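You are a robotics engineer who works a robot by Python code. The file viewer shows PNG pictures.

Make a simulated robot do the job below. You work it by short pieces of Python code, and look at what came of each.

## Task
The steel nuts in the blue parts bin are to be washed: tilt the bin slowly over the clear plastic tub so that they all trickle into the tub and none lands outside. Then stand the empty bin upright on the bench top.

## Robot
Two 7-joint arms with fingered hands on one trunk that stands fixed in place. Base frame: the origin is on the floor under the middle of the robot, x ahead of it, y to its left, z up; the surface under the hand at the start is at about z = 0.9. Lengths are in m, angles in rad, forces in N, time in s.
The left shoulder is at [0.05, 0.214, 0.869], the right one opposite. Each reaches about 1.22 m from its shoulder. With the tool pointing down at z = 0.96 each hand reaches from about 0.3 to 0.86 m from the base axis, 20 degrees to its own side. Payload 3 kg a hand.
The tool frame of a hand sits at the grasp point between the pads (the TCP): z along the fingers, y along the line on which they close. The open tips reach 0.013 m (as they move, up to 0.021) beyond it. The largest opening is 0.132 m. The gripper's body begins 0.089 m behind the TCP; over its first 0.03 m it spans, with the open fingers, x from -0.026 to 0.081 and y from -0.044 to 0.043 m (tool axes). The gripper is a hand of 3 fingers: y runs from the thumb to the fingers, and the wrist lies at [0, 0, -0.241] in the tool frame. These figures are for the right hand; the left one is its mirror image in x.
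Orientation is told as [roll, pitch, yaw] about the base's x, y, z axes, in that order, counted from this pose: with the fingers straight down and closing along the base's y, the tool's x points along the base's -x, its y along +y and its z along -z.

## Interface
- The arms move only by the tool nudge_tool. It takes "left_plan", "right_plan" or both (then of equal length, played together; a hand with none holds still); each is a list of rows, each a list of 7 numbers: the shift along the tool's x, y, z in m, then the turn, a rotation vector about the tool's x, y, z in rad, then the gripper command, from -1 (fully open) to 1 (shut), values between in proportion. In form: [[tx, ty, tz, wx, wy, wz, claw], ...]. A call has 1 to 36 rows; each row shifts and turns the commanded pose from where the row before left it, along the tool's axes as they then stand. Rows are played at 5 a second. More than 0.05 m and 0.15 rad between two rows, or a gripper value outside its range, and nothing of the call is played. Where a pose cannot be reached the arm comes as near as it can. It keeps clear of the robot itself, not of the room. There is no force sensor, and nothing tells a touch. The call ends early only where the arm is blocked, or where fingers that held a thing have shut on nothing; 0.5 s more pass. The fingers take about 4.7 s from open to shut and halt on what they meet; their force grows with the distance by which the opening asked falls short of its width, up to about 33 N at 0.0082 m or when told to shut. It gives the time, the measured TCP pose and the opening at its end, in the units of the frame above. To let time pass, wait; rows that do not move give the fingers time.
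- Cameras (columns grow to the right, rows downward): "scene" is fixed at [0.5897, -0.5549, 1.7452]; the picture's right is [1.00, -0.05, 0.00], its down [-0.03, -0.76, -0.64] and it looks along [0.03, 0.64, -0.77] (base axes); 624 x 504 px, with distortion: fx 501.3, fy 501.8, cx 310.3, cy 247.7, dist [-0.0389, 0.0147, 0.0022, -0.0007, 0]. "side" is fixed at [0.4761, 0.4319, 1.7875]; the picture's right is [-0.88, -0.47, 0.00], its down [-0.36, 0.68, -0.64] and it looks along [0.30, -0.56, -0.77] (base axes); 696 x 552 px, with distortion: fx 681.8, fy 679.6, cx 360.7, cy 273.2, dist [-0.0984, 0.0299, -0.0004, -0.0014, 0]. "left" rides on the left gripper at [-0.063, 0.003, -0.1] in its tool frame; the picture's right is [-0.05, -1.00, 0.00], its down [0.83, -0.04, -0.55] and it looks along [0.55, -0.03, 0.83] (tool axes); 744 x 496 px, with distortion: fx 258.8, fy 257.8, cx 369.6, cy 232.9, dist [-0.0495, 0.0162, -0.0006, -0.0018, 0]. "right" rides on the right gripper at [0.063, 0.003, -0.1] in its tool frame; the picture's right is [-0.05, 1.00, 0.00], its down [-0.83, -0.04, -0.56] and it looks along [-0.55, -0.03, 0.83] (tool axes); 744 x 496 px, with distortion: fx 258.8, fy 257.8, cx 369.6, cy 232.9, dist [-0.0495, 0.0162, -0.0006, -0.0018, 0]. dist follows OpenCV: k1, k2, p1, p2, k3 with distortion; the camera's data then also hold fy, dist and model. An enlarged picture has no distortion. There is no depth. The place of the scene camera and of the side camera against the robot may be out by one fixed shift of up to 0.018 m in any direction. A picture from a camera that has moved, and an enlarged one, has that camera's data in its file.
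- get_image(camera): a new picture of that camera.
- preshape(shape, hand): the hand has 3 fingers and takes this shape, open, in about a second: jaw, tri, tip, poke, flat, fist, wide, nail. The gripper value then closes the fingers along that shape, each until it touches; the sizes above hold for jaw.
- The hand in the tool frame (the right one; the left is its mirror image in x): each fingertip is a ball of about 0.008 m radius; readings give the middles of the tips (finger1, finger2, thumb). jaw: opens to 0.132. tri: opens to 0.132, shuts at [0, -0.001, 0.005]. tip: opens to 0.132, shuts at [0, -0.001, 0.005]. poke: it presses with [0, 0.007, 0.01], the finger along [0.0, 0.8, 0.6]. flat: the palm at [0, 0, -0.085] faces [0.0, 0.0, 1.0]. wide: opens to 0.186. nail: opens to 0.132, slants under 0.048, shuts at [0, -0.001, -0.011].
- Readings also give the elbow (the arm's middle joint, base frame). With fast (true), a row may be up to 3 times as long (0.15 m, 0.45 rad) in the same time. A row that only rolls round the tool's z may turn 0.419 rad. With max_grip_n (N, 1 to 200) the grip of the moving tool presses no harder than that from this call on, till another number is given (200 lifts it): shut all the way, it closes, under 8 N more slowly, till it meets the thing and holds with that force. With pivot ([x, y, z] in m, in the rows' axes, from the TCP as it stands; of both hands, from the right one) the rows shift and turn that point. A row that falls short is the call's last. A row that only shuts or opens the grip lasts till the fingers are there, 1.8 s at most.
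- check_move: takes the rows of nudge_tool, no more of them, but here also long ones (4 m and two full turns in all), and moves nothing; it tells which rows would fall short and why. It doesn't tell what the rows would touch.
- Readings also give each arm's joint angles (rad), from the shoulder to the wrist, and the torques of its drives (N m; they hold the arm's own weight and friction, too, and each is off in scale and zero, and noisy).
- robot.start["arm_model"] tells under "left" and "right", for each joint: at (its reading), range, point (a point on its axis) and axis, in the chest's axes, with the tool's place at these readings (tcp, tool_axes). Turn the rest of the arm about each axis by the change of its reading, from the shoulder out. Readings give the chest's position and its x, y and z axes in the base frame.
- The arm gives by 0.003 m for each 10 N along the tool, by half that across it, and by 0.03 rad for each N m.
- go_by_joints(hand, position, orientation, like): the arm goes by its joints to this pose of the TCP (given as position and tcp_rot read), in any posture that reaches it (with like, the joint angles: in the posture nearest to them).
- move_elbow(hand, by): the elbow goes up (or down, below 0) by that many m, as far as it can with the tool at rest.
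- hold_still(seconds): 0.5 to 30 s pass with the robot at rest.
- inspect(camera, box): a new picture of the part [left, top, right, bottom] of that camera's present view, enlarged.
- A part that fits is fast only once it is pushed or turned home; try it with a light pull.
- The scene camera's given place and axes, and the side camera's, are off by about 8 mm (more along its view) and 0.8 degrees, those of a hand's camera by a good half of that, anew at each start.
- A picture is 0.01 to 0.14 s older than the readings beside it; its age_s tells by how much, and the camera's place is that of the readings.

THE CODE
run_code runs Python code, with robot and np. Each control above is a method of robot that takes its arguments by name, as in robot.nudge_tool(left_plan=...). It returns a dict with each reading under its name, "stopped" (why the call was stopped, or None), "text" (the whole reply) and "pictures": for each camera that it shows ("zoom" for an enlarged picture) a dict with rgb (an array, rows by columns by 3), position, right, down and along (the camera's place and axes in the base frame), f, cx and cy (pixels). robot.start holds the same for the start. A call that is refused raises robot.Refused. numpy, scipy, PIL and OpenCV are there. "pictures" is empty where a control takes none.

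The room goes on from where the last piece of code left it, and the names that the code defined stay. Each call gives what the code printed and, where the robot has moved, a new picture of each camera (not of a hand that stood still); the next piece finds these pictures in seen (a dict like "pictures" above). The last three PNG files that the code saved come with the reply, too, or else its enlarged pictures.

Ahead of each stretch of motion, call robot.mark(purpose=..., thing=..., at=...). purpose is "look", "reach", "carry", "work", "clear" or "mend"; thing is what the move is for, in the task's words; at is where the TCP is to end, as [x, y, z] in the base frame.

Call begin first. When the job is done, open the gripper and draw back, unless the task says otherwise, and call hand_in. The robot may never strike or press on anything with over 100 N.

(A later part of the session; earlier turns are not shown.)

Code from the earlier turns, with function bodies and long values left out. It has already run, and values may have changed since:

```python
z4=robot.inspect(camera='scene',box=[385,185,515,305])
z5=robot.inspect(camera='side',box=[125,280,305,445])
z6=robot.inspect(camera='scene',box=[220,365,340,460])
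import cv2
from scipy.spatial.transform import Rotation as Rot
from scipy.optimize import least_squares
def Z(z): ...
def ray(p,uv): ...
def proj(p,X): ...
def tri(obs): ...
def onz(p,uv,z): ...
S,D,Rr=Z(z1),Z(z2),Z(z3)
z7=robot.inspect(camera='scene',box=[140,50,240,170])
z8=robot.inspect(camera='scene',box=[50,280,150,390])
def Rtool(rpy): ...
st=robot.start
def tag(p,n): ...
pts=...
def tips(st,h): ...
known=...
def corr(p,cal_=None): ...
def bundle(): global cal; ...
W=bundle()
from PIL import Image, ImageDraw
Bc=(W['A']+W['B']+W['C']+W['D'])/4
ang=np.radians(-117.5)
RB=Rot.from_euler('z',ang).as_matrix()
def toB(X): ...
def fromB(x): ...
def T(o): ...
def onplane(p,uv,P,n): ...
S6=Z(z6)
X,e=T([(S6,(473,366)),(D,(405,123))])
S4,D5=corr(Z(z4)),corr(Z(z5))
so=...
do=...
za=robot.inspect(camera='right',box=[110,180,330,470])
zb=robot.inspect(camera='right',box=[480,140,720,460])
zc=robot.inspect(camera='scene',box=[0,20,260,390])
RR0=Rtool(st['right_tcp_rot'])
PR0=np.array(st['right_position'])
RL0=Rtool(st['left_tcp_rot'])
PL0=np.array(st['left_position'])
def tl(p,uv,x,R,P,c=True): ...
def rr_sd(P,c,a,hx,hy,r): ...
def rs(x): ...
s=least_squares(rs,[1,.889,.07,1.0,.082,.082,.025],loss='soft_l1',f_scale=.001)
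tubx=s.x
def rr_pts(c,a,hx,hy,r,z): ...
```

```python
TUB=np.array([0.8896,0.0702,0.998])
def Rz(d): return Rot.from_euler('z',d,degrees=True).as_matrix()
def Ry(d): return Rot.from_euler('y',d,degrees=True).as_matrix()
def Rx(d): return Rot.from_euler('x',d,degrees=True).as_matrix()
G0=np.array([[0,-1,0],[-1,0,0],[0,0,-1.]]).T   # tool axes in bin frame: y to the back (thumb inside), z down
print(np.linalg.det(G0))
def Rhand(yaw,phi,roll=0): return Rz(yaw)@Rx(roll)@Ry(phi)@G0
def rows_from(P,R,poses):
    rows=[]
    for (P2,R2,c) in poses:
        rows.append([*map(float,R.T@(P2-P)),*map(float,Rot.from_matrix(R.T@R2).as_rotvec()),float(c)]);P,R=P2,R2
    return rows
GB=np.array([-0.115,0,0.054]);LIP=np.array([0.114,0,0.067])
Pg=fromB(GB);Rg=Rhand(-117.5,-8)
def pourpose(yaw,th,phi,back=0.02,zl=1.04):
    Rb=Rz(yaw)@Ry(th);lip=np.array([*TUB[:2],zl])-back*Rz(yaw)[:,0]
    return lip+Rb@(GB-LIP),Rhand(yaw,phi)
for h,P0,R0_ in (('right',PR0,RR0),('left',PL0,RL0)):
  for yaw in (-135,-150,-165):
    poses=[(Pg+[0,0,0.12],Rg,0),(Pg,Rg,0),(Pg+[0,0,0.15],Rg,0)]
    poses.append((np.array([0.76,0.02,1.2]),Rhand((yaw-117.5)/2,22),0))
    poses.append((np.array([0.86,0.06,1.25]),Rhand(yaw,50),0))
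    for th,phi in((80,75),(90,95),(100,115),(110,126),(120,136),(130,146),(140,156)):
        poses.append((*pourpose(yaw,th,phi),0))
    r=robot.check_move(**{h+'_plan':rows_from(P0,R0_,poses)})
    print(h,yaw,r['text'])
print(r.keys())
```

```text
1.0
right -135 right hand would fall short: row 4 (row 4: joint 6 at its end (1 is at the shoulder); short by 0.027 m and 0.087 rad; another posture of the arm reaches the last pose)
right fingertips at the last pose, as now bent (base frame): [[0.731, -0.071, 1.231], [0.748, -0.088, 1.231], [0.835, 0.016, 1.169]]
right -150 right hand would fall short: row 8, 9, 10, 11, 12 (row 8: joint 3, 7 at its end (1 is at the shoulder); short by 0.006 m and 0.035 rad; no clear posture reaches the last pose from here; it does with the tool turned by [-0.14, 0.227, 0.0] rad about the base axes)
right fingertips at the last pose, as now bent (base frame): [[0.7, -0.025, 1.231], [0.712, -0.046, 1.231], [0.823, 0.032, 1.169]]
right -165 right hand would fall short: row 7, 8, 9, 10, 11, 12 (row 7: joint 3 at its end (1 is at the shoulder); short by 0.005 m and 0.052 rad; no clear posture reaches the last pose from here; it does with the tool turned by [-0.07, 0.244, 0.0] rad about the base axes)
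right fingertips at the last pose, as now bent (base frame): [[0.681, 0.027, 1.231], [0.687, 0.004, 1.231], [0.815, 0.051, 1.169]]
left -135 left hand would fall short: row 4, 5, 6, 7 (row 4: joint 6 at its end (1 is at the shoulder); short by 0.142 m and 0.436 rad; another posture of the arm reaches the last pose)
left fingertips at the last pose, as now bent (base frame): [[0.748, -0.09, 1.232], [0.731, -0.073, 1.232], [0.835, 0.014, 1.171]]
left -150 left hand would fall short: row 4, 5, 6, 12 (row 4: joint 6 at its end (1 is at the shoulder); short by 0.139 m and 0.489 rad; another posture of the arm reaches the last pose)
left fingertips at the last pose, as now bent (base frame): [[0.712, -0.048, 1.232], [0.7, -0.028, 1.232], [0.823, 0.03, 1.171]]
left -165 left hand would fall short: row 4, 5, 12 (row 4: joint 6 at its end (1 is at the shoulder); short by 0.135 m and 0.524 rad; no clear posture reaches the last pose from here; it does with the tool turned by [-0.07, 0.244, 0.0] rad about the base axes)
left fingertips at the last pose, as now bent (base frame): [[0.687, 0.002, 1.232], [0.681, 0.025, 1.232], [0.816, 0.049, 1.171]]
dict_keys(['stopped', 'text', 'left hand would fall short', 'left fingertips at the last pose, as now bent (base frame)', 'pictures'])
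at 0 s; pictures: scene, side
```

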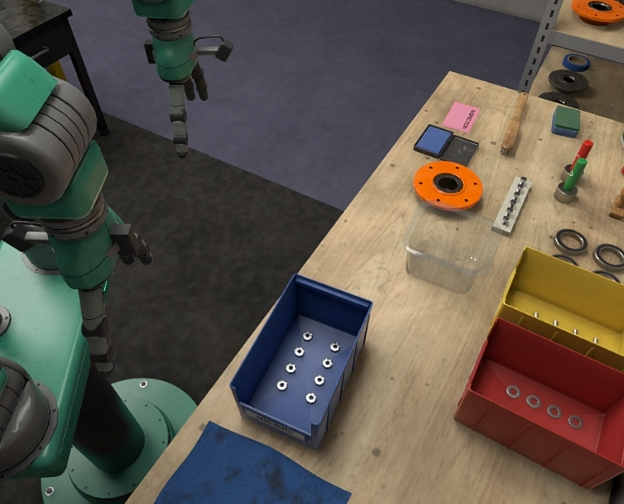

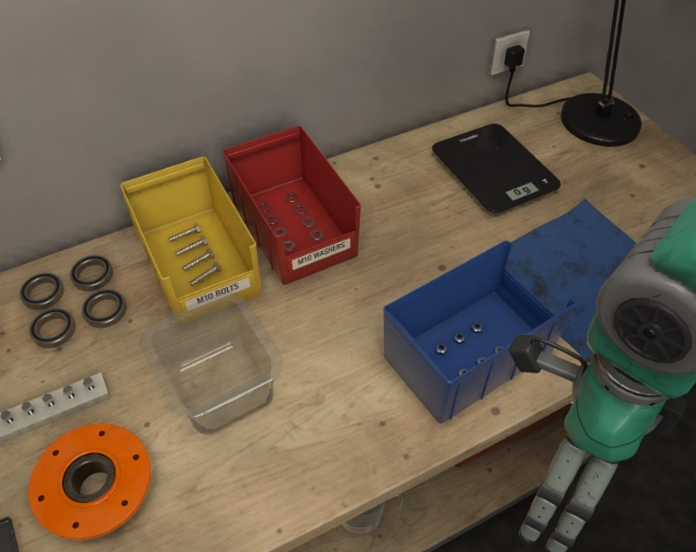

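```python
AM=robot.start['arm_model'];CH=np.array(st['chest position'])
def fk(h,q):
    m=AM[h];R=np.eye(3);t=np.zeros(3);ps=[]
    for i in range(7):
        p=np.array(m['point'][i]);ps.append(R@p+t+CH)
        Ri=Rot.from_rotvec(np.array(m['axis'][i])*(q[i]-m['at'][i])).as_matrix()
        t=t+R@(p-Ri@p);R=R@Ri
    return R@np.array(m['tcp'])+t+CH,R@np.array(m['tool_axes']).T,np.array(ps)
GN=np.array([1,3,2,4,1,3,1.])
def ik(h,P,R,q0,w3=0.0):
    lo,hi=np.array(AM[h]['range']).T
    def f(q):
        p,r,_=fk(h,q);return np.r_[(p-P)*10,Rot.from_matrix(r@R.T).as_rotvec()*2,(q-q0)*GN*0.02,w3*q[2]]
    s=least_squares(f,np.clip(q0,lo+1e-4,hi-1e-4),bounds=(lo,hi));return s.x,np.linalg.norm(s.fun[:3])/10
def interp(P,R,P2,R2,n):
    v=Rot.from_matrix(R.T@R2).as_rotvec()
    return [(P+(P2-P)*s,R@Rot.from_rotvec(v*s).as_matrix()) for s in np.arange(1,n+1)/n]
def sim(h,P,R,q,poses,w3=0):
    for P2,R2,_ in poses:
        for p,r in interp(P,R,P2,R2,6): q,e=ik(h,p,r,q,w3)
        ps=fk(h,q)[2];print(np.round(np.degrees(q*GN)),round(e,3),'el',ps[3].round(2),'wr',ps[5].round(2),'tcp',P2.round(2));P,R=P2,R2
for h,P0,R0_,yaw in (('right',PR0,RR0,-120),('right',PR0,RR0,-135),('left',PL0,RL0,-160)):
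    poses=[(Pg+[0,0,0.12],Rg,0),(Pg,Rg,0),(Pg+[0,0,0.15],Rg,0)]
    poses.append((np.array([0.74,0.02,1.17]),Rhand((yaw-117.5)/2,22),0))
    poses.append((np.array([0.86,0.06,1.25]),Rhand(yaw,50),0))
    for th,phi in((80,75),(90,95),(100,115),(110,126),(120,136),(130,146),(140,156)):
        poses.append((*pourpose(yaw,th,phi),0))
    print(h,yaw);sim(h,P0,R0_,np.array(AM[h]['at']),poses)
```

```text
right -120
[-17.  41.  -1.  23.  -6. 117. -48.] 0.01 el [ 0.39 -0.1   1.32] wr [ 0.63 -0.04  1.31] tcp [ 0.64 -0.06  1.07]
[-17.  52.  -1.  22.  -5. 112. -46.] 0.0 el [ 0.42 -0.09  1.25] wr [ 0.66 -0.03  1.19] tcp [ 0.64 -0.06  0.95]
[-17.  38.  -1.  24.  -6. 117. -48.] 0.014 el [ 0.37 -0.11  1.34] wr [ 0.62 -0.04  1.34] tcp [ 0.64 -0.06  1.1 ]
[-15.  48.   5.  -8.  15. 116. -40.] 0.025 el [ 0.42 -0.14  1.27] wr [ 0.64 -0.07  1.37] tcp [0.74 0.02 1.17]
[-12.  51.   9.  -6.  31.  84. -40.] 0.058 el [ 0.43 -0.17  1.25] wr [ 0.65 -0.1   1.34] tcp [0.86 0.06 1.25]
[-15.  58.  10.  -5.  42.  57. -41.] 0.09 el [ 0.44 -0.15  1.2 ] wr [ 0.66 -0.05  1.27] tcp [0.93 0.13 1.26]
[-12.  61.  15.   6.  71.  51. -65.] 0.067 el [ 0.45 -0.19  1.17] wr [ 0.67 -0.09  1.23] tcp [0.91 0.1  1.27]
[  -5.   65.    5.   39.  127.   60. -119.] 0.047 el [ 0.46 -0.2   1.15] wr [ 0.69 -0.11  1.17] tcp [0.89 0.06 1.27]
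[  -3.   69.    4.   41.  136.   71. -125.] 0.034 el [ 0.46 -0.21  1.12] wr [ 0.7  -0.13  1.13] tcp [0.87 0.03 1.26]
[  -3.   73.    4.   42.  144.   82. -128.] 0.028 el [ 0.46 -0.21  1.09] wr [ 0.7  -0.14  1.08] tcp [ 0.85 -0.    1.24]
[  -3.   77.    3.   44.  151.   92. -131.] 0.027 el [ 0.46 -0.2   1.06] wr [ 0.7  -0.15  1.04] tcp [ 0.83 -0.03  1.22]
[  -4.   81.    2.   45.  159.  102. -132.] 0.029 el [ 0.46 -0.19  1.03] wr [ 0.7  -0.14  0.99] tcp [ 0.82 -0.06  1.2 ]
right -135
[-17.  41.  -1.  23.  -6. 117. -48.] 0.01 el [ 0.39 -0.1   1.32] wr [ 0.63 -0.04  1.31] tcp [ 0.64 -0.06  1.07]
[-17.  52.  -1.  22.  -5. 112. -46.] 0.0 el [ 0.42 -0.09  1.25] wr [ 0.66 -0.03  1.19] tcp [ 0.64 -0.06  0.95]
[-17.  38.  -1.  24.  -6. 117. -48.] 0.014 el [ 0.37 -0.11  1.34] wr [ 0.62 -0.04  1.34] tcp [ 0.64 -0.06  1.1 ]
[-15.  48.   5.  -9.  13. 116. -33.] 0.022 el [ 0.42 -0.13  1.27] wr [ 0.64 -0.06  1.37] tcp [0.74 0.02 1.17]
[-14.  50.   6.  -8.  22.  82. -26.] 0.045 el [ 0.43 -0.15  1.26] wr [ 0.65 -0.07  1.35] tcp [0.86 0.06 1.25]
[-16.  58.   6.  -8.  28.  52. -27.] 0.083 el [ 0.44 -0.13  1.2 ] wr [ 0.66 -0.03  1.27] tcp [0.94 0.12 1.26]
[-13.  62.  10.  -5.  50.  43. -44.] 0.049 el [ 0.45 -0.16  1.17] wr [ 0.67 -0.06  1.24] tcp [0.91 0.09 1.27]
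[  -7.   65.    3.   43.  138.   54. -135.] 0.025 el [ 0.46 -0.18  1.15] wr [ 0.69 -0.08  1.17] tcp [0.88 0.07 1.27]
[  -6.   70.    3.   43.  146.   68. -140.] 0.011 el [ 0.46 -0.18  1.12] wr [ 0.7  -0.1   1.12] tcp [0.86 0.04 1.26]
[  -6.   74.    3.   44.  152.   81. -144.] 0.006 el [ 0.46 -0.18  1.09] wr [ 0.7  -0.11  1.07] tcp [0.83 0.01 1.24]
[  -7.   78.    2.   45.  159.   94. -147.] 0.006 el [ 0.46 -0.17  1.06] wr [ 0.7  -0.11  1.03] tcp [ 0.81 -0.01  1.22]
[  -9.   82.    3.   46.  164.  104. -148.] 0.01 el [ 0.45 -0.16  1.03] wr [ 0.69 -0.11  0.98] tcp [ 0.79 -0.03  1.2 ]
left -160
[-20.  46.   0.  14.   9. 117.  87.] 0.007 el [0.41 0.08 1.3 ] wr [ 0.64 -0.02  1.31] tcp [ 0.64 -0.06  1.07]
[-20.  55.  -0.  18.   8. 108.  85.] 0.0 el [0.43 0.07 1.24] wr [ 0.66 -0.03  1.19] tcp [ 0.64 -0.06  0.95]
[-20.  43.   0.  15.   9. 117.  87.] 0.011 el [0.4  0.09 1.32] wr [ 0.63 -0.02  1.34] tcp [ 0.64 -0.06  1.1 ]
[-22.  47.  -5.  -3. -20. 117.  54.] 0.02 el [0.4  0.05 1.29] wr [ 0.62 -0.02  1.38] tcp [0.74 0.02 1.17]
[-16.  50.  -9.  -9. -26.  90.  31.] 0.026 el [0.42 0.07 1.27] wr [0.64 0.02 1.37] tcp [0.86 0.06 1.25]
[-13.  58.  -9.  -8. -36.  60.  34.] 0.047 el [0.44 0.08 1.22] wr [0.68 0.06 1.29] tcp [0.96 0.1  1.26]
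[-16.  63. -15.   2. -68.  50.  62.] 0.018 el [0.43 0.04 1.18] wr [0.67 0.02 1.24] tcp [0.92 0.08 1.27]
[ -24.   71.   -5.   26. -124.   57.  117.] 0.0 el [0.43 0.02 1.12] wr [ 0.68 -0.01  1.17] tcp [0.88 0.07 1.27]
[ -25.   82.   -4.    8. -134.   58.  118.] 0.0 el [0.43 0.02 1.04] wr [ 0.66 -0.01  1.12] tcp [0.85 0.05 1.26]
[ -23.   89.   -5.    5. -145.   66.  126.] 0.0 el [0.42 0.03 0.99] wr [ 0.65 -0.02  1.07] tcp [0.81 0.04 1.24]
[ -21.   93.   -6.    8. -156.   78.  133.] 0.0 el [0.42 0.05 0.96] wr [ 0.65 -0.02  1.02] tcp [0.78 0.03 1.22]
[ -20.   94.   -5.   17. -164.   94.  139.] 0.0 el [0.42 0.06 0.95] wr [ 0.66 -0.01  0.98] tcp [0.75 0.02 1.2 ]
at 0 s; pictures: none, as the robot has not moved
```

```python
def build(h):
    m=AM[h];P=np.array(m['point']);H=[]
    for i in range(7):
        a=np.array(m['axis'][i]);n=int(round(np.linalg.norm(a)));a=a/np.linalg.norm(a)
        ps=[P[i]]
        if n>1:
            if i==1: u=Rot.from_rotvec(a*m['at'][1]*3).apply([0,0,1.]);u2=u
            elif i==2: u=Rot.from_rotvec(a*m['at'][2]*2).apply(u2)
            else: u=P[i+1]-P[i];u=u/np.linalg.norm(u)
            for k in range(1,n): ps.insert(0,ps[0]-0.0758*Rot.from_rotvec(-a*m['at'][i]*k).apply(u))
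        H+=[(i,p,a) for p in ps]
    return H
HH={h:build(h) for h in('left','right')}
def rod(a,t):
    K=np.array([[0,-a[2],a[1]],[a[2],0,-a[0]],[-a[1],a[0],0]]);return np.eye(3)+np.sin(t)*K+(1-np.cos(t))*K@K
def fk(h,q):
    m=AM[h];R=np.eye(3);t=np.zeros(3);ps=[]
    for i,p,a in HH[h]:
        ps.append(R@p+t+CH);Ri=rod(a,q[i]-m['at'][i]);t=t+R@(p-Ri@p);R=R@Ri
    return R@np.array(m['tcp'])+t+CH,R@np.array(m['tool_axes']).T,np.array(ps)
print(fk('right',AM['right']['at'])[2])
def sim(h,P,R,q,poses,w3=0,n=4):
    for P2,R2,_ in poses:
        for p,r in interp(P,R,P2,R2,n): q,e=ik(h,p,r,q,w3)
        ps=fk(h,q)[2];print(np.round(np.degrees(q*GN)),round(e,3),'up',ps[6].round(2),'el',ps[9].round(2),'w1',ps[11].round(2),'w2',ps[12].round(2),'w3',ps[13].round(2));P,R=P2,R2
    return q
for h,P0,R0_,yaw in (('right',PR0,RR0,-120),('right',PR0,RR0,-135),('left',PL0,RL0,-160)):
    poses=[(Pg+[0,0,0.12],Rg,0),(Pg,Rg,0),(Pg+[0,0,0.15],Rg,0)]
    poses.append((np.array([0.74,0.02,1.17]),Rhand((yaw-117.5)/2,22),0))
    poses.append((np.array([0.86,0.06,1.25]),Rhand(yaw,50),0))
    for th,phi in((80,75),(90,95),(100,115),(110,126),(120,136),(130,146),(140,156)):
        poses.append((*pourpose(yaw,th,phi),0))
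    print(h,yaw);sim(h,P0,R0_,np.array(AM[h]['at']),poses)
```

```text
[[ 0.0498 -0.2134  0.8684]
 [ 0.0498 -0.2134  0.9534]
 [ 0.0465 -0.213   1.0291]
 [ 0.0399 -0.2122  1.1046]
 [ 0.03   -0.211   1.1796]
 [ 0.0204 -0.2074  1.2547]
 [ 0.0112 -0.2013  1.3295]
 [ 0.0267 -0.1985  1.4037]
 [ 0.0653 -0.1991  1.4689]
 [ 0.1228 -0.2031  1.5181]
 [ 0.1929 -0.2101  1.5459]
 [ 0.2534 -0.2164  1.5699]
 [ 0.326  -0.2235  1.5495]
 [ 0.3716 -0.2279  1.4891]
 [ 0.3716 -0.2278  1.4291]]
right -120
[ -4.  39. -17.  38.   8. 107. -46.] 0.0 up [ 0.24 -0.17  1.27] el [ 0.42 -0.09  1.38] w1 [ 0.55 -0.05  1.41] w2 [ 0.62 -0.03  1.38] w3 [ 0.66 -0.03  1.31]
[ -3.  40. -23.  58.  12.  86. -47.] 0.0 up [ 0.24 -0.16  1.26] el [ 0.43 -0.08  1.33] w1 [ 0.57 -0.04  1.31] w2 [ 0.63 -0.03  1.26] w3 [ 0.66 -0.03  1.19]
[ -5.  40. -15.  30.   6. 114. -46.] 0.0 up [ 0.24 -0.17  1.27] el [ 0.42 -0.1   1.39] w1 [ 0.55 -0.05  1.43] w2 [ 0.62 -0.03  1.41] w3 [ 0.66 -0.03  1.34]
[ -7.  47.  -3.  15.  20. 103. -44.] 0.0 up [ 0.27 -0.18  1.25] el [ 0.45 -0.14  1.38] w1 [ 0.57 -0.12  1.45] w2 [ 0.65 -0.09  1.44] w3 [ 0.7  -0.06  1.39]
[ -7.  65.   4. -16.  38.  95. -40.] 0.005 up [ 0.33 -0.19  1.18] el [ 0.52 -0.18  1.3 ] w1 [ 0.63 -0.18  1.39] w2 [ 0.7  -0.15  1.41] w3 [ 0.76 -0.1   1.4 ]
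[ -9.  73.   4. -12.  57.  69. -50.] 0.002 up [ 0.35 -0.17  1.14] el [ 0.56 -0.16  1.23] w1 [ 0.68 -0.15  1.3 ] w2 [ 0.75 -0.12  1.32] w3 [ 0.8  -0.07  1.32]
[ -7. 103.   7. -63.  71.  66. -37.] 0.0 up [ 0.38 -0.19  0.99] el [ 0.59 -0.19  1.06] w1 [ 0.68 -0.19  1.17] w2 [ 0.74 -0.16  1.22] w3 [ 0.79 -0.11  1.25]
[-41. 111.  62. -43. 124.  59. -68.] 0.0 up [ 0.33 -0.11  0.97] el [ 0.54 -0.17  1.01] w1 [ 0.66 -0.18  1.09] w2 [ 0.73 -0.17  1.13] w3 [ 0.78 -0.13  1.17]
[-51. 111.  72. -25. 144.  68. -85.] 0.002 up [ 0.31 -0.08  0.98] el [ 0.52 -0.15  1.  ] w1 [ 0.66 -0.18  1.04] w2 [ 0.72 -0.17  1.07] w3 [ 0.77 -0.14  1.12]
[-53. 111.  72. -13. 157.  78. -96.] 0.005 up [ 0.3  -0.07  0.98] el [ 0.52 -0.14  0.98] w1 [ 0.66 -0.18  0.99] w2 [ 0.72 -0.18  1.02] w3 [ 0.78 -0.15  1.07]
[ -56.  107.   72.    2.  164.   90. -104.] 0.003 up [ 0.3  -0.06  0.99] el [ 0.51 -0.12  0.97] w1 [ 0.65 -0.17  0.95] w2 [ 0.72 -0.17  0.97] w3 [ 0.77 -0.15  1.02]
[ -52.   90.   67.   30.  155.  112. -116.] 0.0 up [ 0.31 -0.07  1.06] el [ 0.52 -0.13  1.  ] w1 [ 0.63 -0.16  0.92] w2 [ 0.71 -0.16  0.93] w3 [ 0.77 -0.14  0.98]
right -135
[ -4.  39. -17.  38.   8. 107. -46.] 0.0 up [ 0.24 -0.17  1.27] el [ 0.42 -0.09  1.38] w1 [ 0.55 -0.05  1.41] w2 [ 0.62 -0.03  1.38] w3 [ 0.66 -0.03  1.31]
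[ -3.  40. -23.  58.  12.  86. -47.] 0.0 up [ 0.24 -0.16  1.26] el [ 0.43 -0.08  1.33] w1 [ 0.57 -0.04  1.31] w2 [ 0.63 -0.03  1.26] w3 [ 0.66 -0.03  1.19]
[ -5.  40. -15.  30.   6. 114. -46.] 0.0 up [ 0.24 -0.17  1.27] el [ 0.42 -0.1   1.39] w1 [ 0.55 -0.05  1.43] w2 [ 0.62 -0.03  1.41] w3 [ 0.66 -0.03  1.34]
[ -7.  44.  -5.  21.  19.  98. -37.] 0.0 up [ 0.26 -0.18  1.26] el [ 0.44 -0.14  1.39] w1 [ 0.56 -0.11  1.45] w2 [ 0.63 -0.08  1.44] w3 [ 0.69 -0.05  1.39]
[ -9.  50.   1.  14.  28.  75. -34.] 0.0 up [ 0.28 -0.18  1.24] el [ 0.47 -0.15  1.36] w1 [ 0.6  -0.13  1.42] w2 [ 0.67 -0.11  1.43] w3 [ 0.73 -0.07  1.41]
[-18.  55.  10.  24.  49.  45. -56.] 0.0 up [ 0.3  -0.16  1.22] el [ 0.5  -0.13  1.3 ] w1 [ 0.64 -0.11  1.33] w2 [ 0.71 -0.08  1.33] w3 [ 0.78 -0.04  1.33]
[ -43.   44.   51.   43.   74.   39. -109.] 0.0 up [ 0.25 -0.15  1.23] el [ 0.47 -0.16  1.27] w1 [ 0.61 -0.14  1.25] w2 [ 0.68 -0.12  1.25] w3 [ 0.74 -0.08  1.25]
[ -55.   43.   72.   43.   92.   56. -136.] 0.0 up [ 0.24 -0.14  1.21] el [ 0.46 -0.17  1.2 ] w1 [ 0.6  -0.15  1.16] w2 [ 0.67 -0.13  1.15] w3 [ 0.73 -0.09  1.17]
[ -48.   45.   72.   57.  103.   71. -150.] 0.0 up [ 0.25 -0.16  1.21] el [ 0.47 -0.2   1.17] w1 [ 0.59 -0.17  1.11] w2 [ 0.66 -0.14  1.1 ] w3 [ 0.72 -0.1   1.12]
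[ -45.   49.   72.   64.  109.   87. -156.] 0.0 up [ 0.26 -0.16  1.19] el [ 0.47 -0.2   1.14] w1 [ 0.58 -0.18  1.06] w2 [ 0.65 -0.15  1.05] w3 [ 0.71 -0.11  1.07]
[ -45.   57.   72.   65.  116.  103. -156.] 0.0 up [ 0.28 -0.15  1.17] el [ 0.48 -0.19  1.1 ] w1 [ 0.58 -0.17  1.01] w2 [ 0.65 -0.14  0.99] w3 [ 0.71 -0.11  1.02]
[ -48.   66.   72.   62.  127.  117. -152.] 0.003 up [ 0.29 -0.12  1.14] el [ 0.49 -0.17  1.06] w1 [ 0.58 -0.16  0.96] w2 [ 0.65 -0.13  0.95] w3 [ 0.71 -0.1   0.98]
left -160
[-21.  42.   1.  35.   7. 103.  85.] 0.0 up [0.24 0.14 1.26] el [0.43 0.07 1.37] w1 [0.56 0.02 1.4 ] w2 [ 0.62 -0.01  1.38] w3 [ 0.66 -0.03  1.31]
[-22.  43.   1.  57.   7.  81.  82.] 0.0 up [0.25 0.14 1.26] el [0.44 0.07 1.33] w1 [0.57 0.02 1.31] w2 [ 0.63 -0.01  1.26] w3 [ 0.66 -0.03  1.19]
[-21.  44.   1.  27.   8. 110.  86.] 0.0 up [0.25 0.14 1.26] el [0.43 0.07 1.38] w1 [0.55 0.03 1.43] w2 [ 0.62 -0.    1.4 ] w3 [ 0.66 -0.03  1.34]
[-22.  51.  -4.   5. -19. 113.  58.] 0.0 up [0.27 0.12 1.23] el [0.43 0.03 1.37] w1 [ 0.54 -0.02  1.44] w2 [ 0.61 -0.04  1.44] w3 [ 0.67 -0.04  1.39]
[-12.  44. -12.  24. -24.  74.  43.] 0.0 up [0.25 0.15 1.26] el [0.42 0.06 1.38] w1 [0.54 0.01 1.43] w2 [ 0.62 -0.01  1.43] w3 [ 0.69 -0.    1.41]
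[  1.  48. -27.  32. -44.  47.  65.] 0.0 up [0.27 0.17 1.24] el [0.46 0.07 1.32] w1 [0.59 0.02 1.34] w2 [0.66 0.01 1.34] w3 [0.74 0.02 1.33]
[ 21.  36. -62.  43. -61.  41. 107.] 0.0 up [0.23 0.17 1.24] el [0.41 0.04 1.27] w1 [ 0.54 -0.    1.25] w2 [ 0.62 -0.01  1.25] w3 [ 0.69 -0.    1.25]
[ 20.  37. -72.  57. -87.  57. 141.] 0.0 up [0.22 0.15 1.23] el [0.4  0.02 1.21] w1 [ 0.53 -0.01  1.16] w2 [ 0.6  -0.02  1.15] w3 [ 0.68 -0.01  1.17]
[ 14.  40. -72.  68. -97.  72. 153.] 0.0 up [0.23 0.14 1.22] el [ 0.4  -0.    1.18] w1 [ 0.52 -0.02  1.11] w2 [ 0.59 -0.02  1.1 ] w3 [ 0.66 -0.01  1.12]
[  10.   45.  -72.   74. -101.   88.  158.] 0.0 up [0.24 0.13 1.21] el [ 0.4  -0.01  1.15] w1 [ 0.51 -0.03  1.06] w2 [ 0.58 -0.03  1.05] w3 [ 0.65 -0.02  1.07]
[  10.   52.  -72.   75. -107.  105.  159.] 0.0 up [0.26 0.13 1.19] el [ 0.41 -0.01  1.11] w1 [ 0.51 -0.02  1.01] w2 [ 0.58 -0.02  0.99] w3 [ 0.65 -0.02  1.02]
[  10.   58.  -72.   77. -111.  117.  159.] 0.004 up [0.28 0.14 1.17] el [ 0.42 -0.    1.08] w1 [ 0.51 -0.02  0.97] w2 [ 0.58 -0.02  0.95] w3 [ 0.65 -0.01  0.99]
at 0 s; pictures: none, as the robot has not moved
```

```python
cur=dict(P=PR0.copy(),R=RR0.copy())
def report(r):
    global last
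    last=r
    P=np.array(r['right_position']);R=Rtool(r['right_tcp_rot']);q=np.array(r['right_joint angles'])
    p,_,ps=fk('right',q)
    print('stopped',r['stopped'],'t',r['clock'],'P',P,'err',P-cur['P'],'roterr deg',np.degrees(Rot.from_matrix(cur['R'].T@R).as_rotvec()).round(2),'w',r['right_gripper_width'])
    print('q',np.degrees(q*GN).round(),'fkerr',(p-P).round(3),'el',ps[9].round(3),'w',ps[11:14].round(3).tolist());print('tips',r['right_fingertips'],'tq',r['right_joint torques'])
def go(poses,**kw):
    rows=rows_from(cur['P'],cur['R'],poses)
    r=robot.nudge_tool(right_plan=rows,**kw)
    cur['P'],cur['R']=poses[-1][0].copy(),poses[-1][1].copy()
    report(r);return r
def chk(poses): print(robot.check_move(right_plan=rows_from(cur['P'],cur['R'],poses))['text'])
def ease(n): s=np.arange(1,n+1)/n; return s*s*(3-2*s)
def bez(ps,s):
    ps=[np.array(p,float) for p in ps]
    while len(ps)>1: ps=[a+(b-a)*s for a,b in zip(ps,ps[1:])]
    return ps[0]
def slerp(R,R2,s): return R@Rot.from_rotvec(Rot.from_matrix(R.T@R2).as_rotvec()*s).as_matrix()
Ph=np.array([*Pg[:2],1.058])
poses=[(bez([PR0,Ph+[0,0,0.12],Ph],s),slerp(RR0,Rg,s),0.15) for s in ease(15)]
robot.mark(purpose='reach',thing='blue parts bin',at=[float(v) for v in Pg])
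r=go(poses)
y1=robot.inspect(camera='scene',box=[270,230,400,345]);y2=robot.inspect(camera='side',box=[350,270,490,400])
```

```text
stopped None t 3.5 P [ 0.6399 -0.0589  1.056 ] err [-0.0007  0.0001 -0.002 ] roterr deg [-0.04  0.09 -0.18] w 0.0556
q [  2.  38. -24.  39.  13. 105. -47.] fkerr [0.001 0.001 0.002] el [ 0.418 -0.09   1.372] w [[0.551, -0.049, 1.395], [0.617, -0.033, 1.362], [0.655, -0.028, 1.297]]
tips [[0.0119, 0.0358, 0.0054], [-0.0124, 0.0356, 0.0052], [-0.0003, -0.0374, 0.0032]] tq [0.7, -16.9, 5.34, -1.58, -0.32, -0.12, -0.03]
at 4 s; pictures: scene, right, side, 025_zoom.png, 026_zoom.png
```

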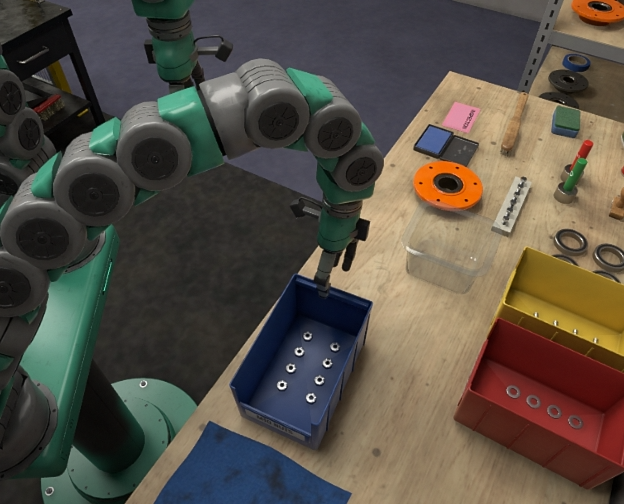

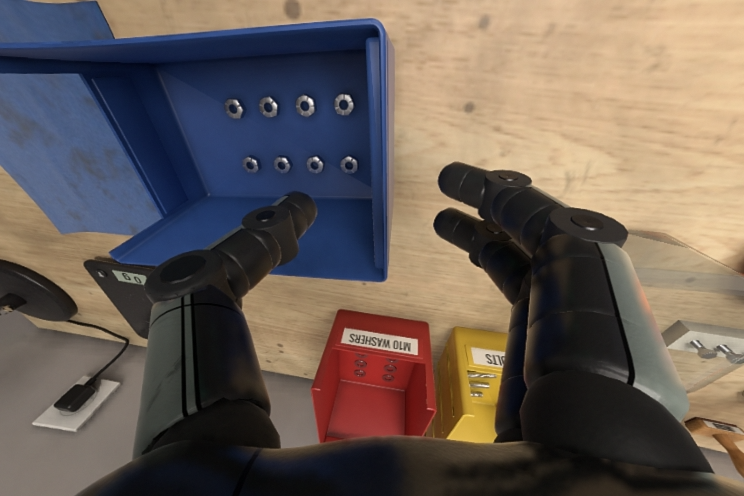

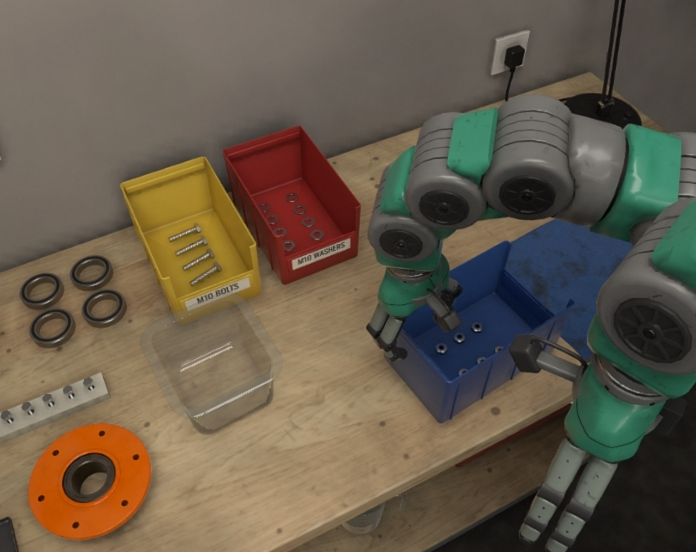

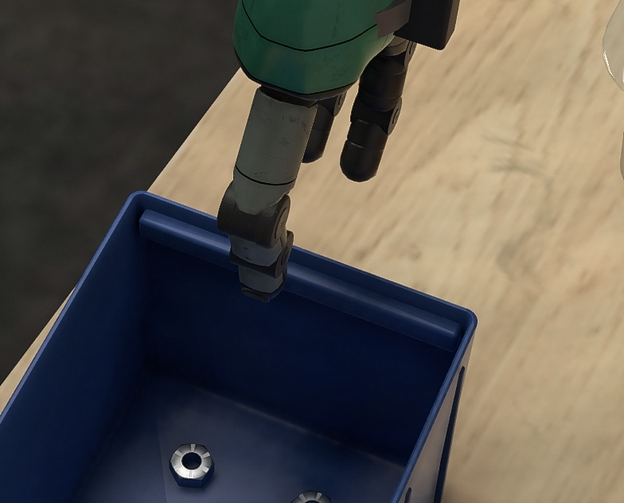

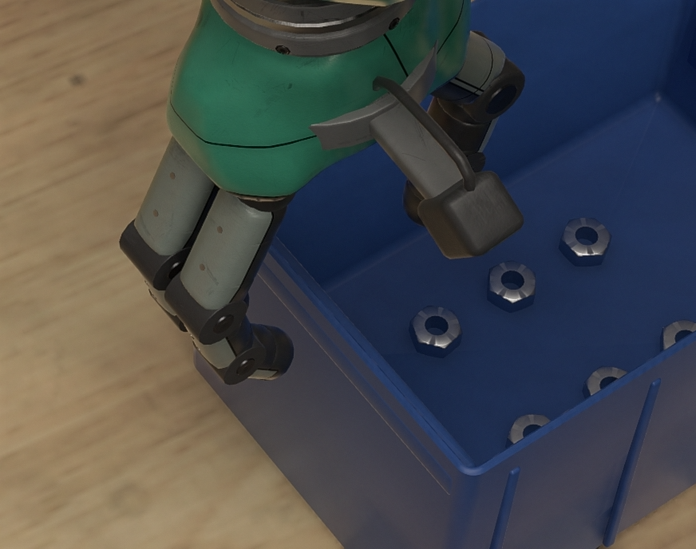

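```python
H1=tag(seen['right'],'right');tag(Z(y1),'scene');tag(Z(y2),'side')
T1=tips(last,'right')
print(proj(corr(H1),[W[k] for k in ('A','B','C','n1','n2','n3','n4')]),proj(corr(H1),T1))
print(proj(corr(Z(y1)),T1),proj(corr(Z(y2)),T1))
for k,uv in dict(A=(381,22),B=(385,279),C=(111,256),n1=(349,165),n2=(315,164.5),n3=(283,164.5),n4=(251,165)).items(): pts[k].append((H1,uv))
for i,(a,b) in enumerate(zip([(306,188),(286,228),(264,269),(242,312)],[(344,104),(305,105),(268,106.5),(234,108)])): pts[f'm{i}']=[(S,a),(H1,b)]
known+=[(Z(y1),(358,163),T1[1]),(Z(y2),(268,353),T1[0]),(H1,(456,180),T1[0]),(H1,(449,224),T1[1]),(H1,(299,209),T1[2])]
W=bundle()
for k in ('A','B','C','D','n1','m0','k1'): print(k,W[k],toB(W[k]))
P1=np.array(last['right_position']);R1=Rtool(last['right_tcp_rot'])
print([tl(H1,uv,x,R1,P1) for uv,x in [((183,266),.012),((263,215),.011),((589,223),.023),((508,177),.022)]])
```

```text
[[376.1672  19.8938]
 [382.9248 277.4786]
 [117.1262 258.5958]
 [348.5822 163.2986]
 [313.8914 163.7202]
 [281.2498 163.7548]
 [249.5894 163.7872]] [[451.9221 176.124 ]
 [445.6269 222.4468]
 [293.9407 209.6705]]
[[306.9914 147.9949]
 [363.299  167.5969]
 [265.641  276.5952]] [[269.1622 351.0343]
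 [223.0386 296.2517]
 [430.8507 194.2988]]
27.805832951457944 3.977943061016884 {'scene': array([-0.017 ,  0.0071, -0.0015, -0.0066,  0.0078,  0.0102]), 'side': array([ 0.004 ,  0.0012, -0.0015,  0.0015,  0.0087, -0.0059]), 'right': array([-0.0053,  0.0044, -0.0001, -0.0078,  0.0031, -0.003 ]), 'left': array([0., 0., 0., 0., 0., 0.])} [-0.0075 -0.0028 -0.0017]
A [ 0.5762 -0.0259  1.0246] [-0.1146 -0.0724  0.1239]
B [ 0.7046 -0.0931  1.025 ] [-0.1143  0.0725  0.1243]
C [ 0.5962 -0.2971  1.025 ] [0.1167 0.0706 0.1243]
D [ 0.4701 -0.2308  1.0242] [ 0.1161 -0.0719  0.1235]
n1 [ 0.6441 -0.1124  0.9124] [-0.0693  0.0277  0.0117]
m0 [ 0.5949 -0.0865  0.913 ] [-0.0695 -0.0279  0.0123]
k1 [ 0.6955 -0.3026  0.9001] [ 0.0757  0.1612 -0.0006]
[array([ 0.012 , -0.0568, -0.0491]), array([ 0.011 , -0.0438, -0.0194]), array([ 0.023 ,  0.0512, -0.052 ]), array([ 0.022 ,  0.0459, -0.0194])]
at 4 s; pictures: none, as the robot has not moved
```

```python
Pg=fromB([-0.1148,0,0]);Pg[2]=0.939;Rg=Rhand(-117.6,-10)
P0_,R0__=cur['P'].copy(),cur['R'].copy()
ss=ease(12)
poses=[(P0_+(Pg-P0_)*s,slerp(R0__,Rg,s),0.15+0.45*np.clip((i-5)/6,0,1)) for i,s in enumerate(ss)]
robot.mark(purpose='reach',thing='blue parts bin',at=[float(v) for v in Pg])
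r=go(poses)
y1=robot.inspect(camera='scene',box=[280,250,390,345]);y2=robot.inspect(camera='side',box=[360,300,480,410])
```

```text
stopped None t 6.4 P [ 0.6404 -0.0589  0.94  ] err [-0.0001  0.0003  0.001 ] roterr deg [ 0.14  0.03 -0.16] w 0.0246
q [  0.  41. -28.  56.  14.  87. -47.] fkerr [0.002 0.002 0.   ] el [ 0.438 -0.067  1.319] w [[0.572, -0.03, 1.295], [0.63, -0.019, 1.247], [0.66, -0.019, 1.178]]
tips [[0.0117, 0.0165, 0.0045], [-0.0117, 0.0172, 0.0043], [0.0, -0.014, 0.0021]] tq [0.02, -16.96, 4.48, -3.94, -0.26, 0.16, -0.06]
at 6 s; pictures: scene, right, side, 029_zoom.png, 030_zoom.png
```

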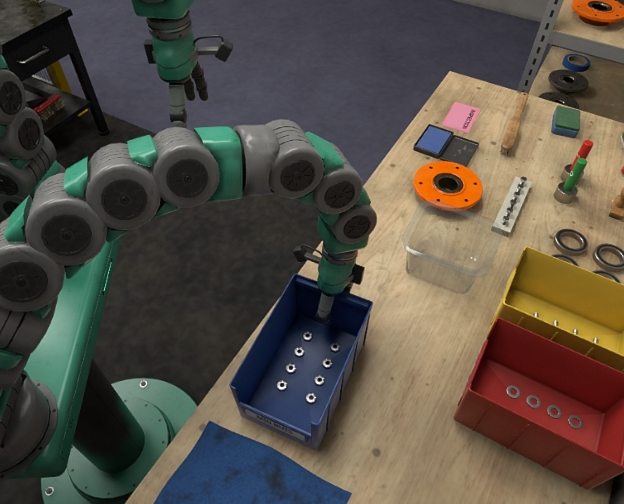

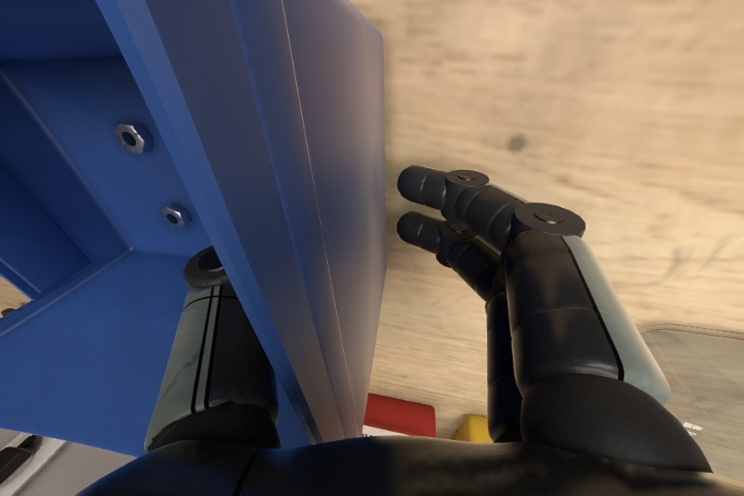

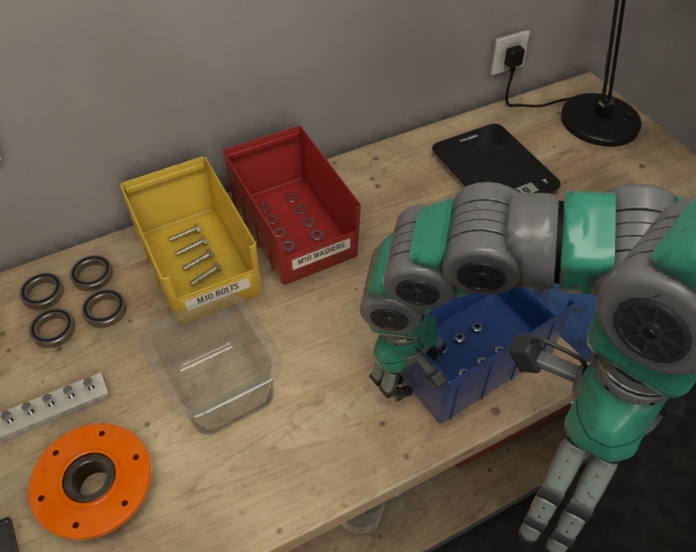

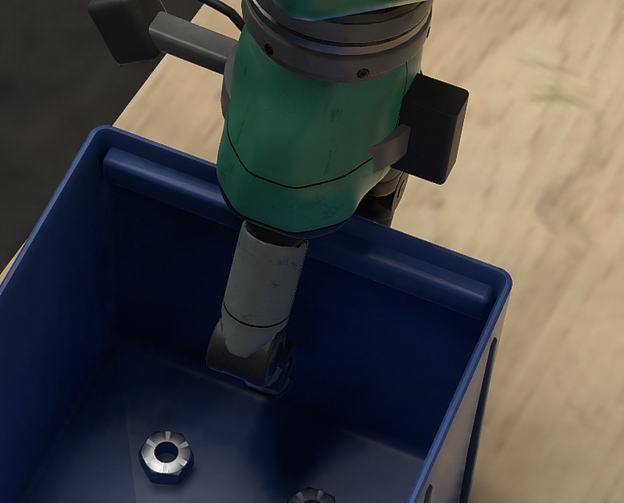

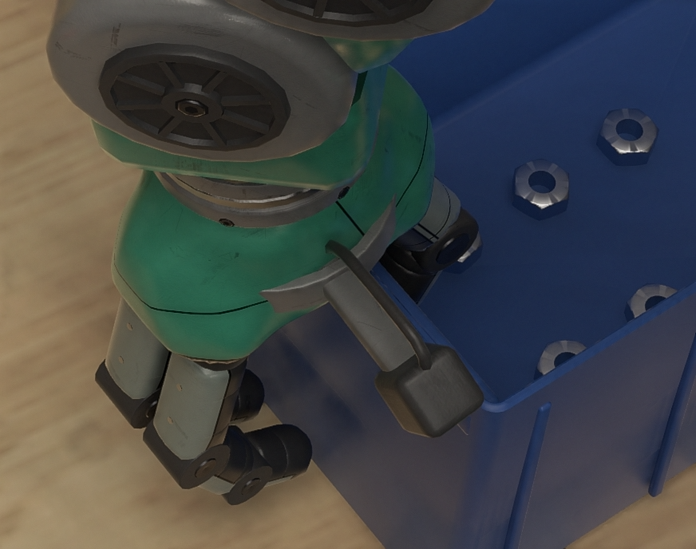

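```python
P0_=cur['P'].copy()
poses=[(P0_+[0,0,-0.002],Rg,1.0),(P0_+[0,0,-0.002],Rg,1.0)]
r=go(poses)
y1=robot.inspect(camera='scene',box=[210,260,410,460])
```

```text
stopped None t 7.3 P [ 0.639  -0.0586  0.9373] err [-0.0015  0.0006  0.0003] roterr deg [ 0.14  0.03 -0.16] w 0.0038
q [  0.  41. -28.  56.  14.  86. -47.] fkerr [0.001 0.001 0.001] el [ 0.438 -0.067  1.318] w [[0.572, -0.031, 1.293], [0.63, -0.02, 1.245], [0.659, -0.02, 1.175]]
tips [[0.0125, 0.0104, 0.0052], [-0.0124, 0.0096, 0.0052], [0.0, -0.0111, 0.0037]] tq [0.43, -17.23, 4.97, -4.51, -0.22, -0.06, -0.03]
at 7 s; pictures: scene, right, side, 033_zoom.png
```

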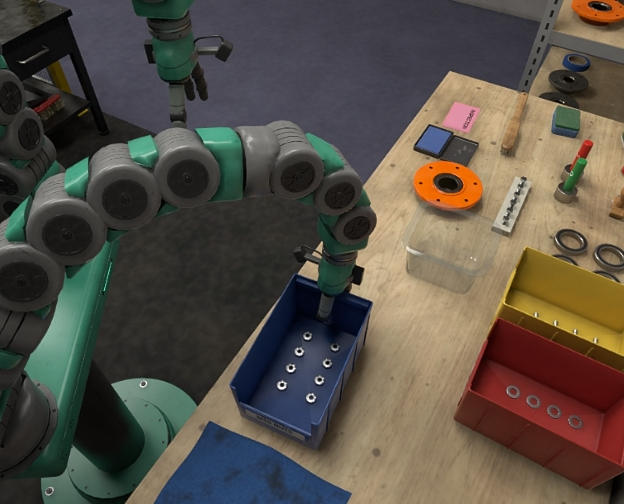

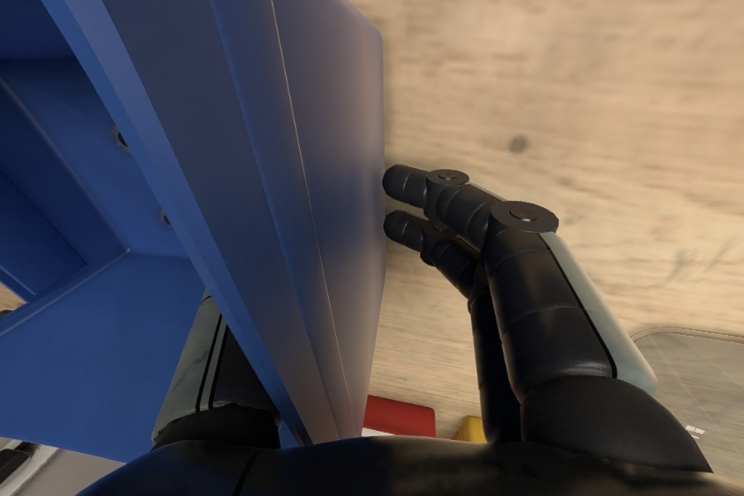

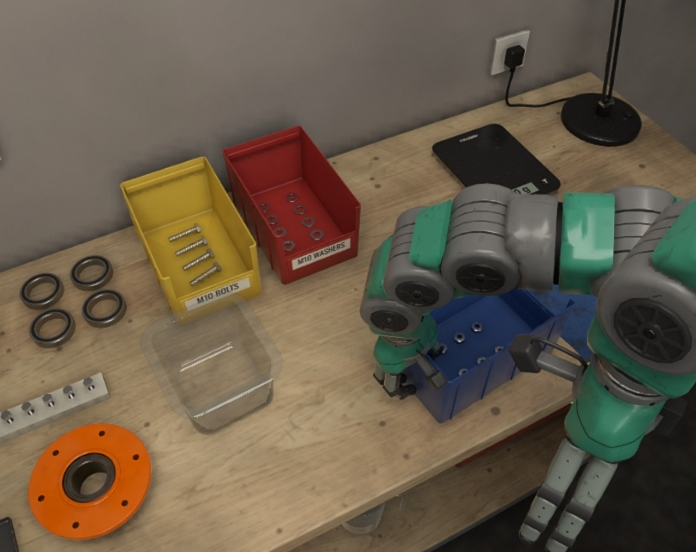

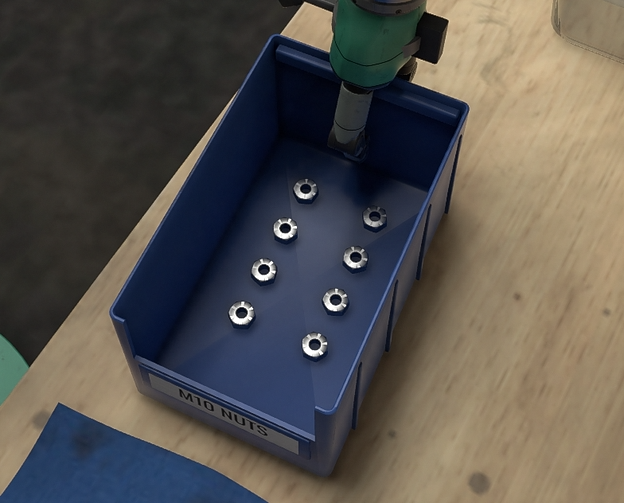

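```python
Pgrasp=cur['P'].copy()
Hg=seen['right']
Pl=Pgrasp+[0.015,0.012,0.14]
poses=[(bez([Pgrasp,Pgrasp+[0,0,0.09],Pl],s),Rg,1.0) for s in ease(12)]
robot.mark(purpose='carry',thing='blue parts bin',at=[float(v) for v in Pl])
r=go(poses)
y1=robot.inspect(camera='scene',box=[200,190,440,430]);y2=robot.inspect(camera='side',box=[330,160,600,400])
```

```text
stopped None t 10.1 P [ 0.6556 -0.0473  1.0772] err [ 0.0001 -0.0001  0.0002] roterr deg [-0.6  -0.09 -0.2 ] w 0.0005
q [  1.  45. -24.  24.  11. 116. -44.] fkerr [-0.002 -0.    -0.001] el [ 0.44  -0.088  1.36 ] w [[0.565, -0.039, 1.404], [0.633, -0.018, 1.379], [0.673, -0.012, 1.314]]
tips [[0.012, 0.0073, 0.0038], [-0.012, 0.0071, 0.0044], [-0.0006, -0.0065, 0.0026]] tq [0.17, -22.83, 5.09, -7.18, -0.76, 0.7, -0.03]
at 10 s; pictures: scene, right, side, 036_zoom.png, 037_zoom.png
```

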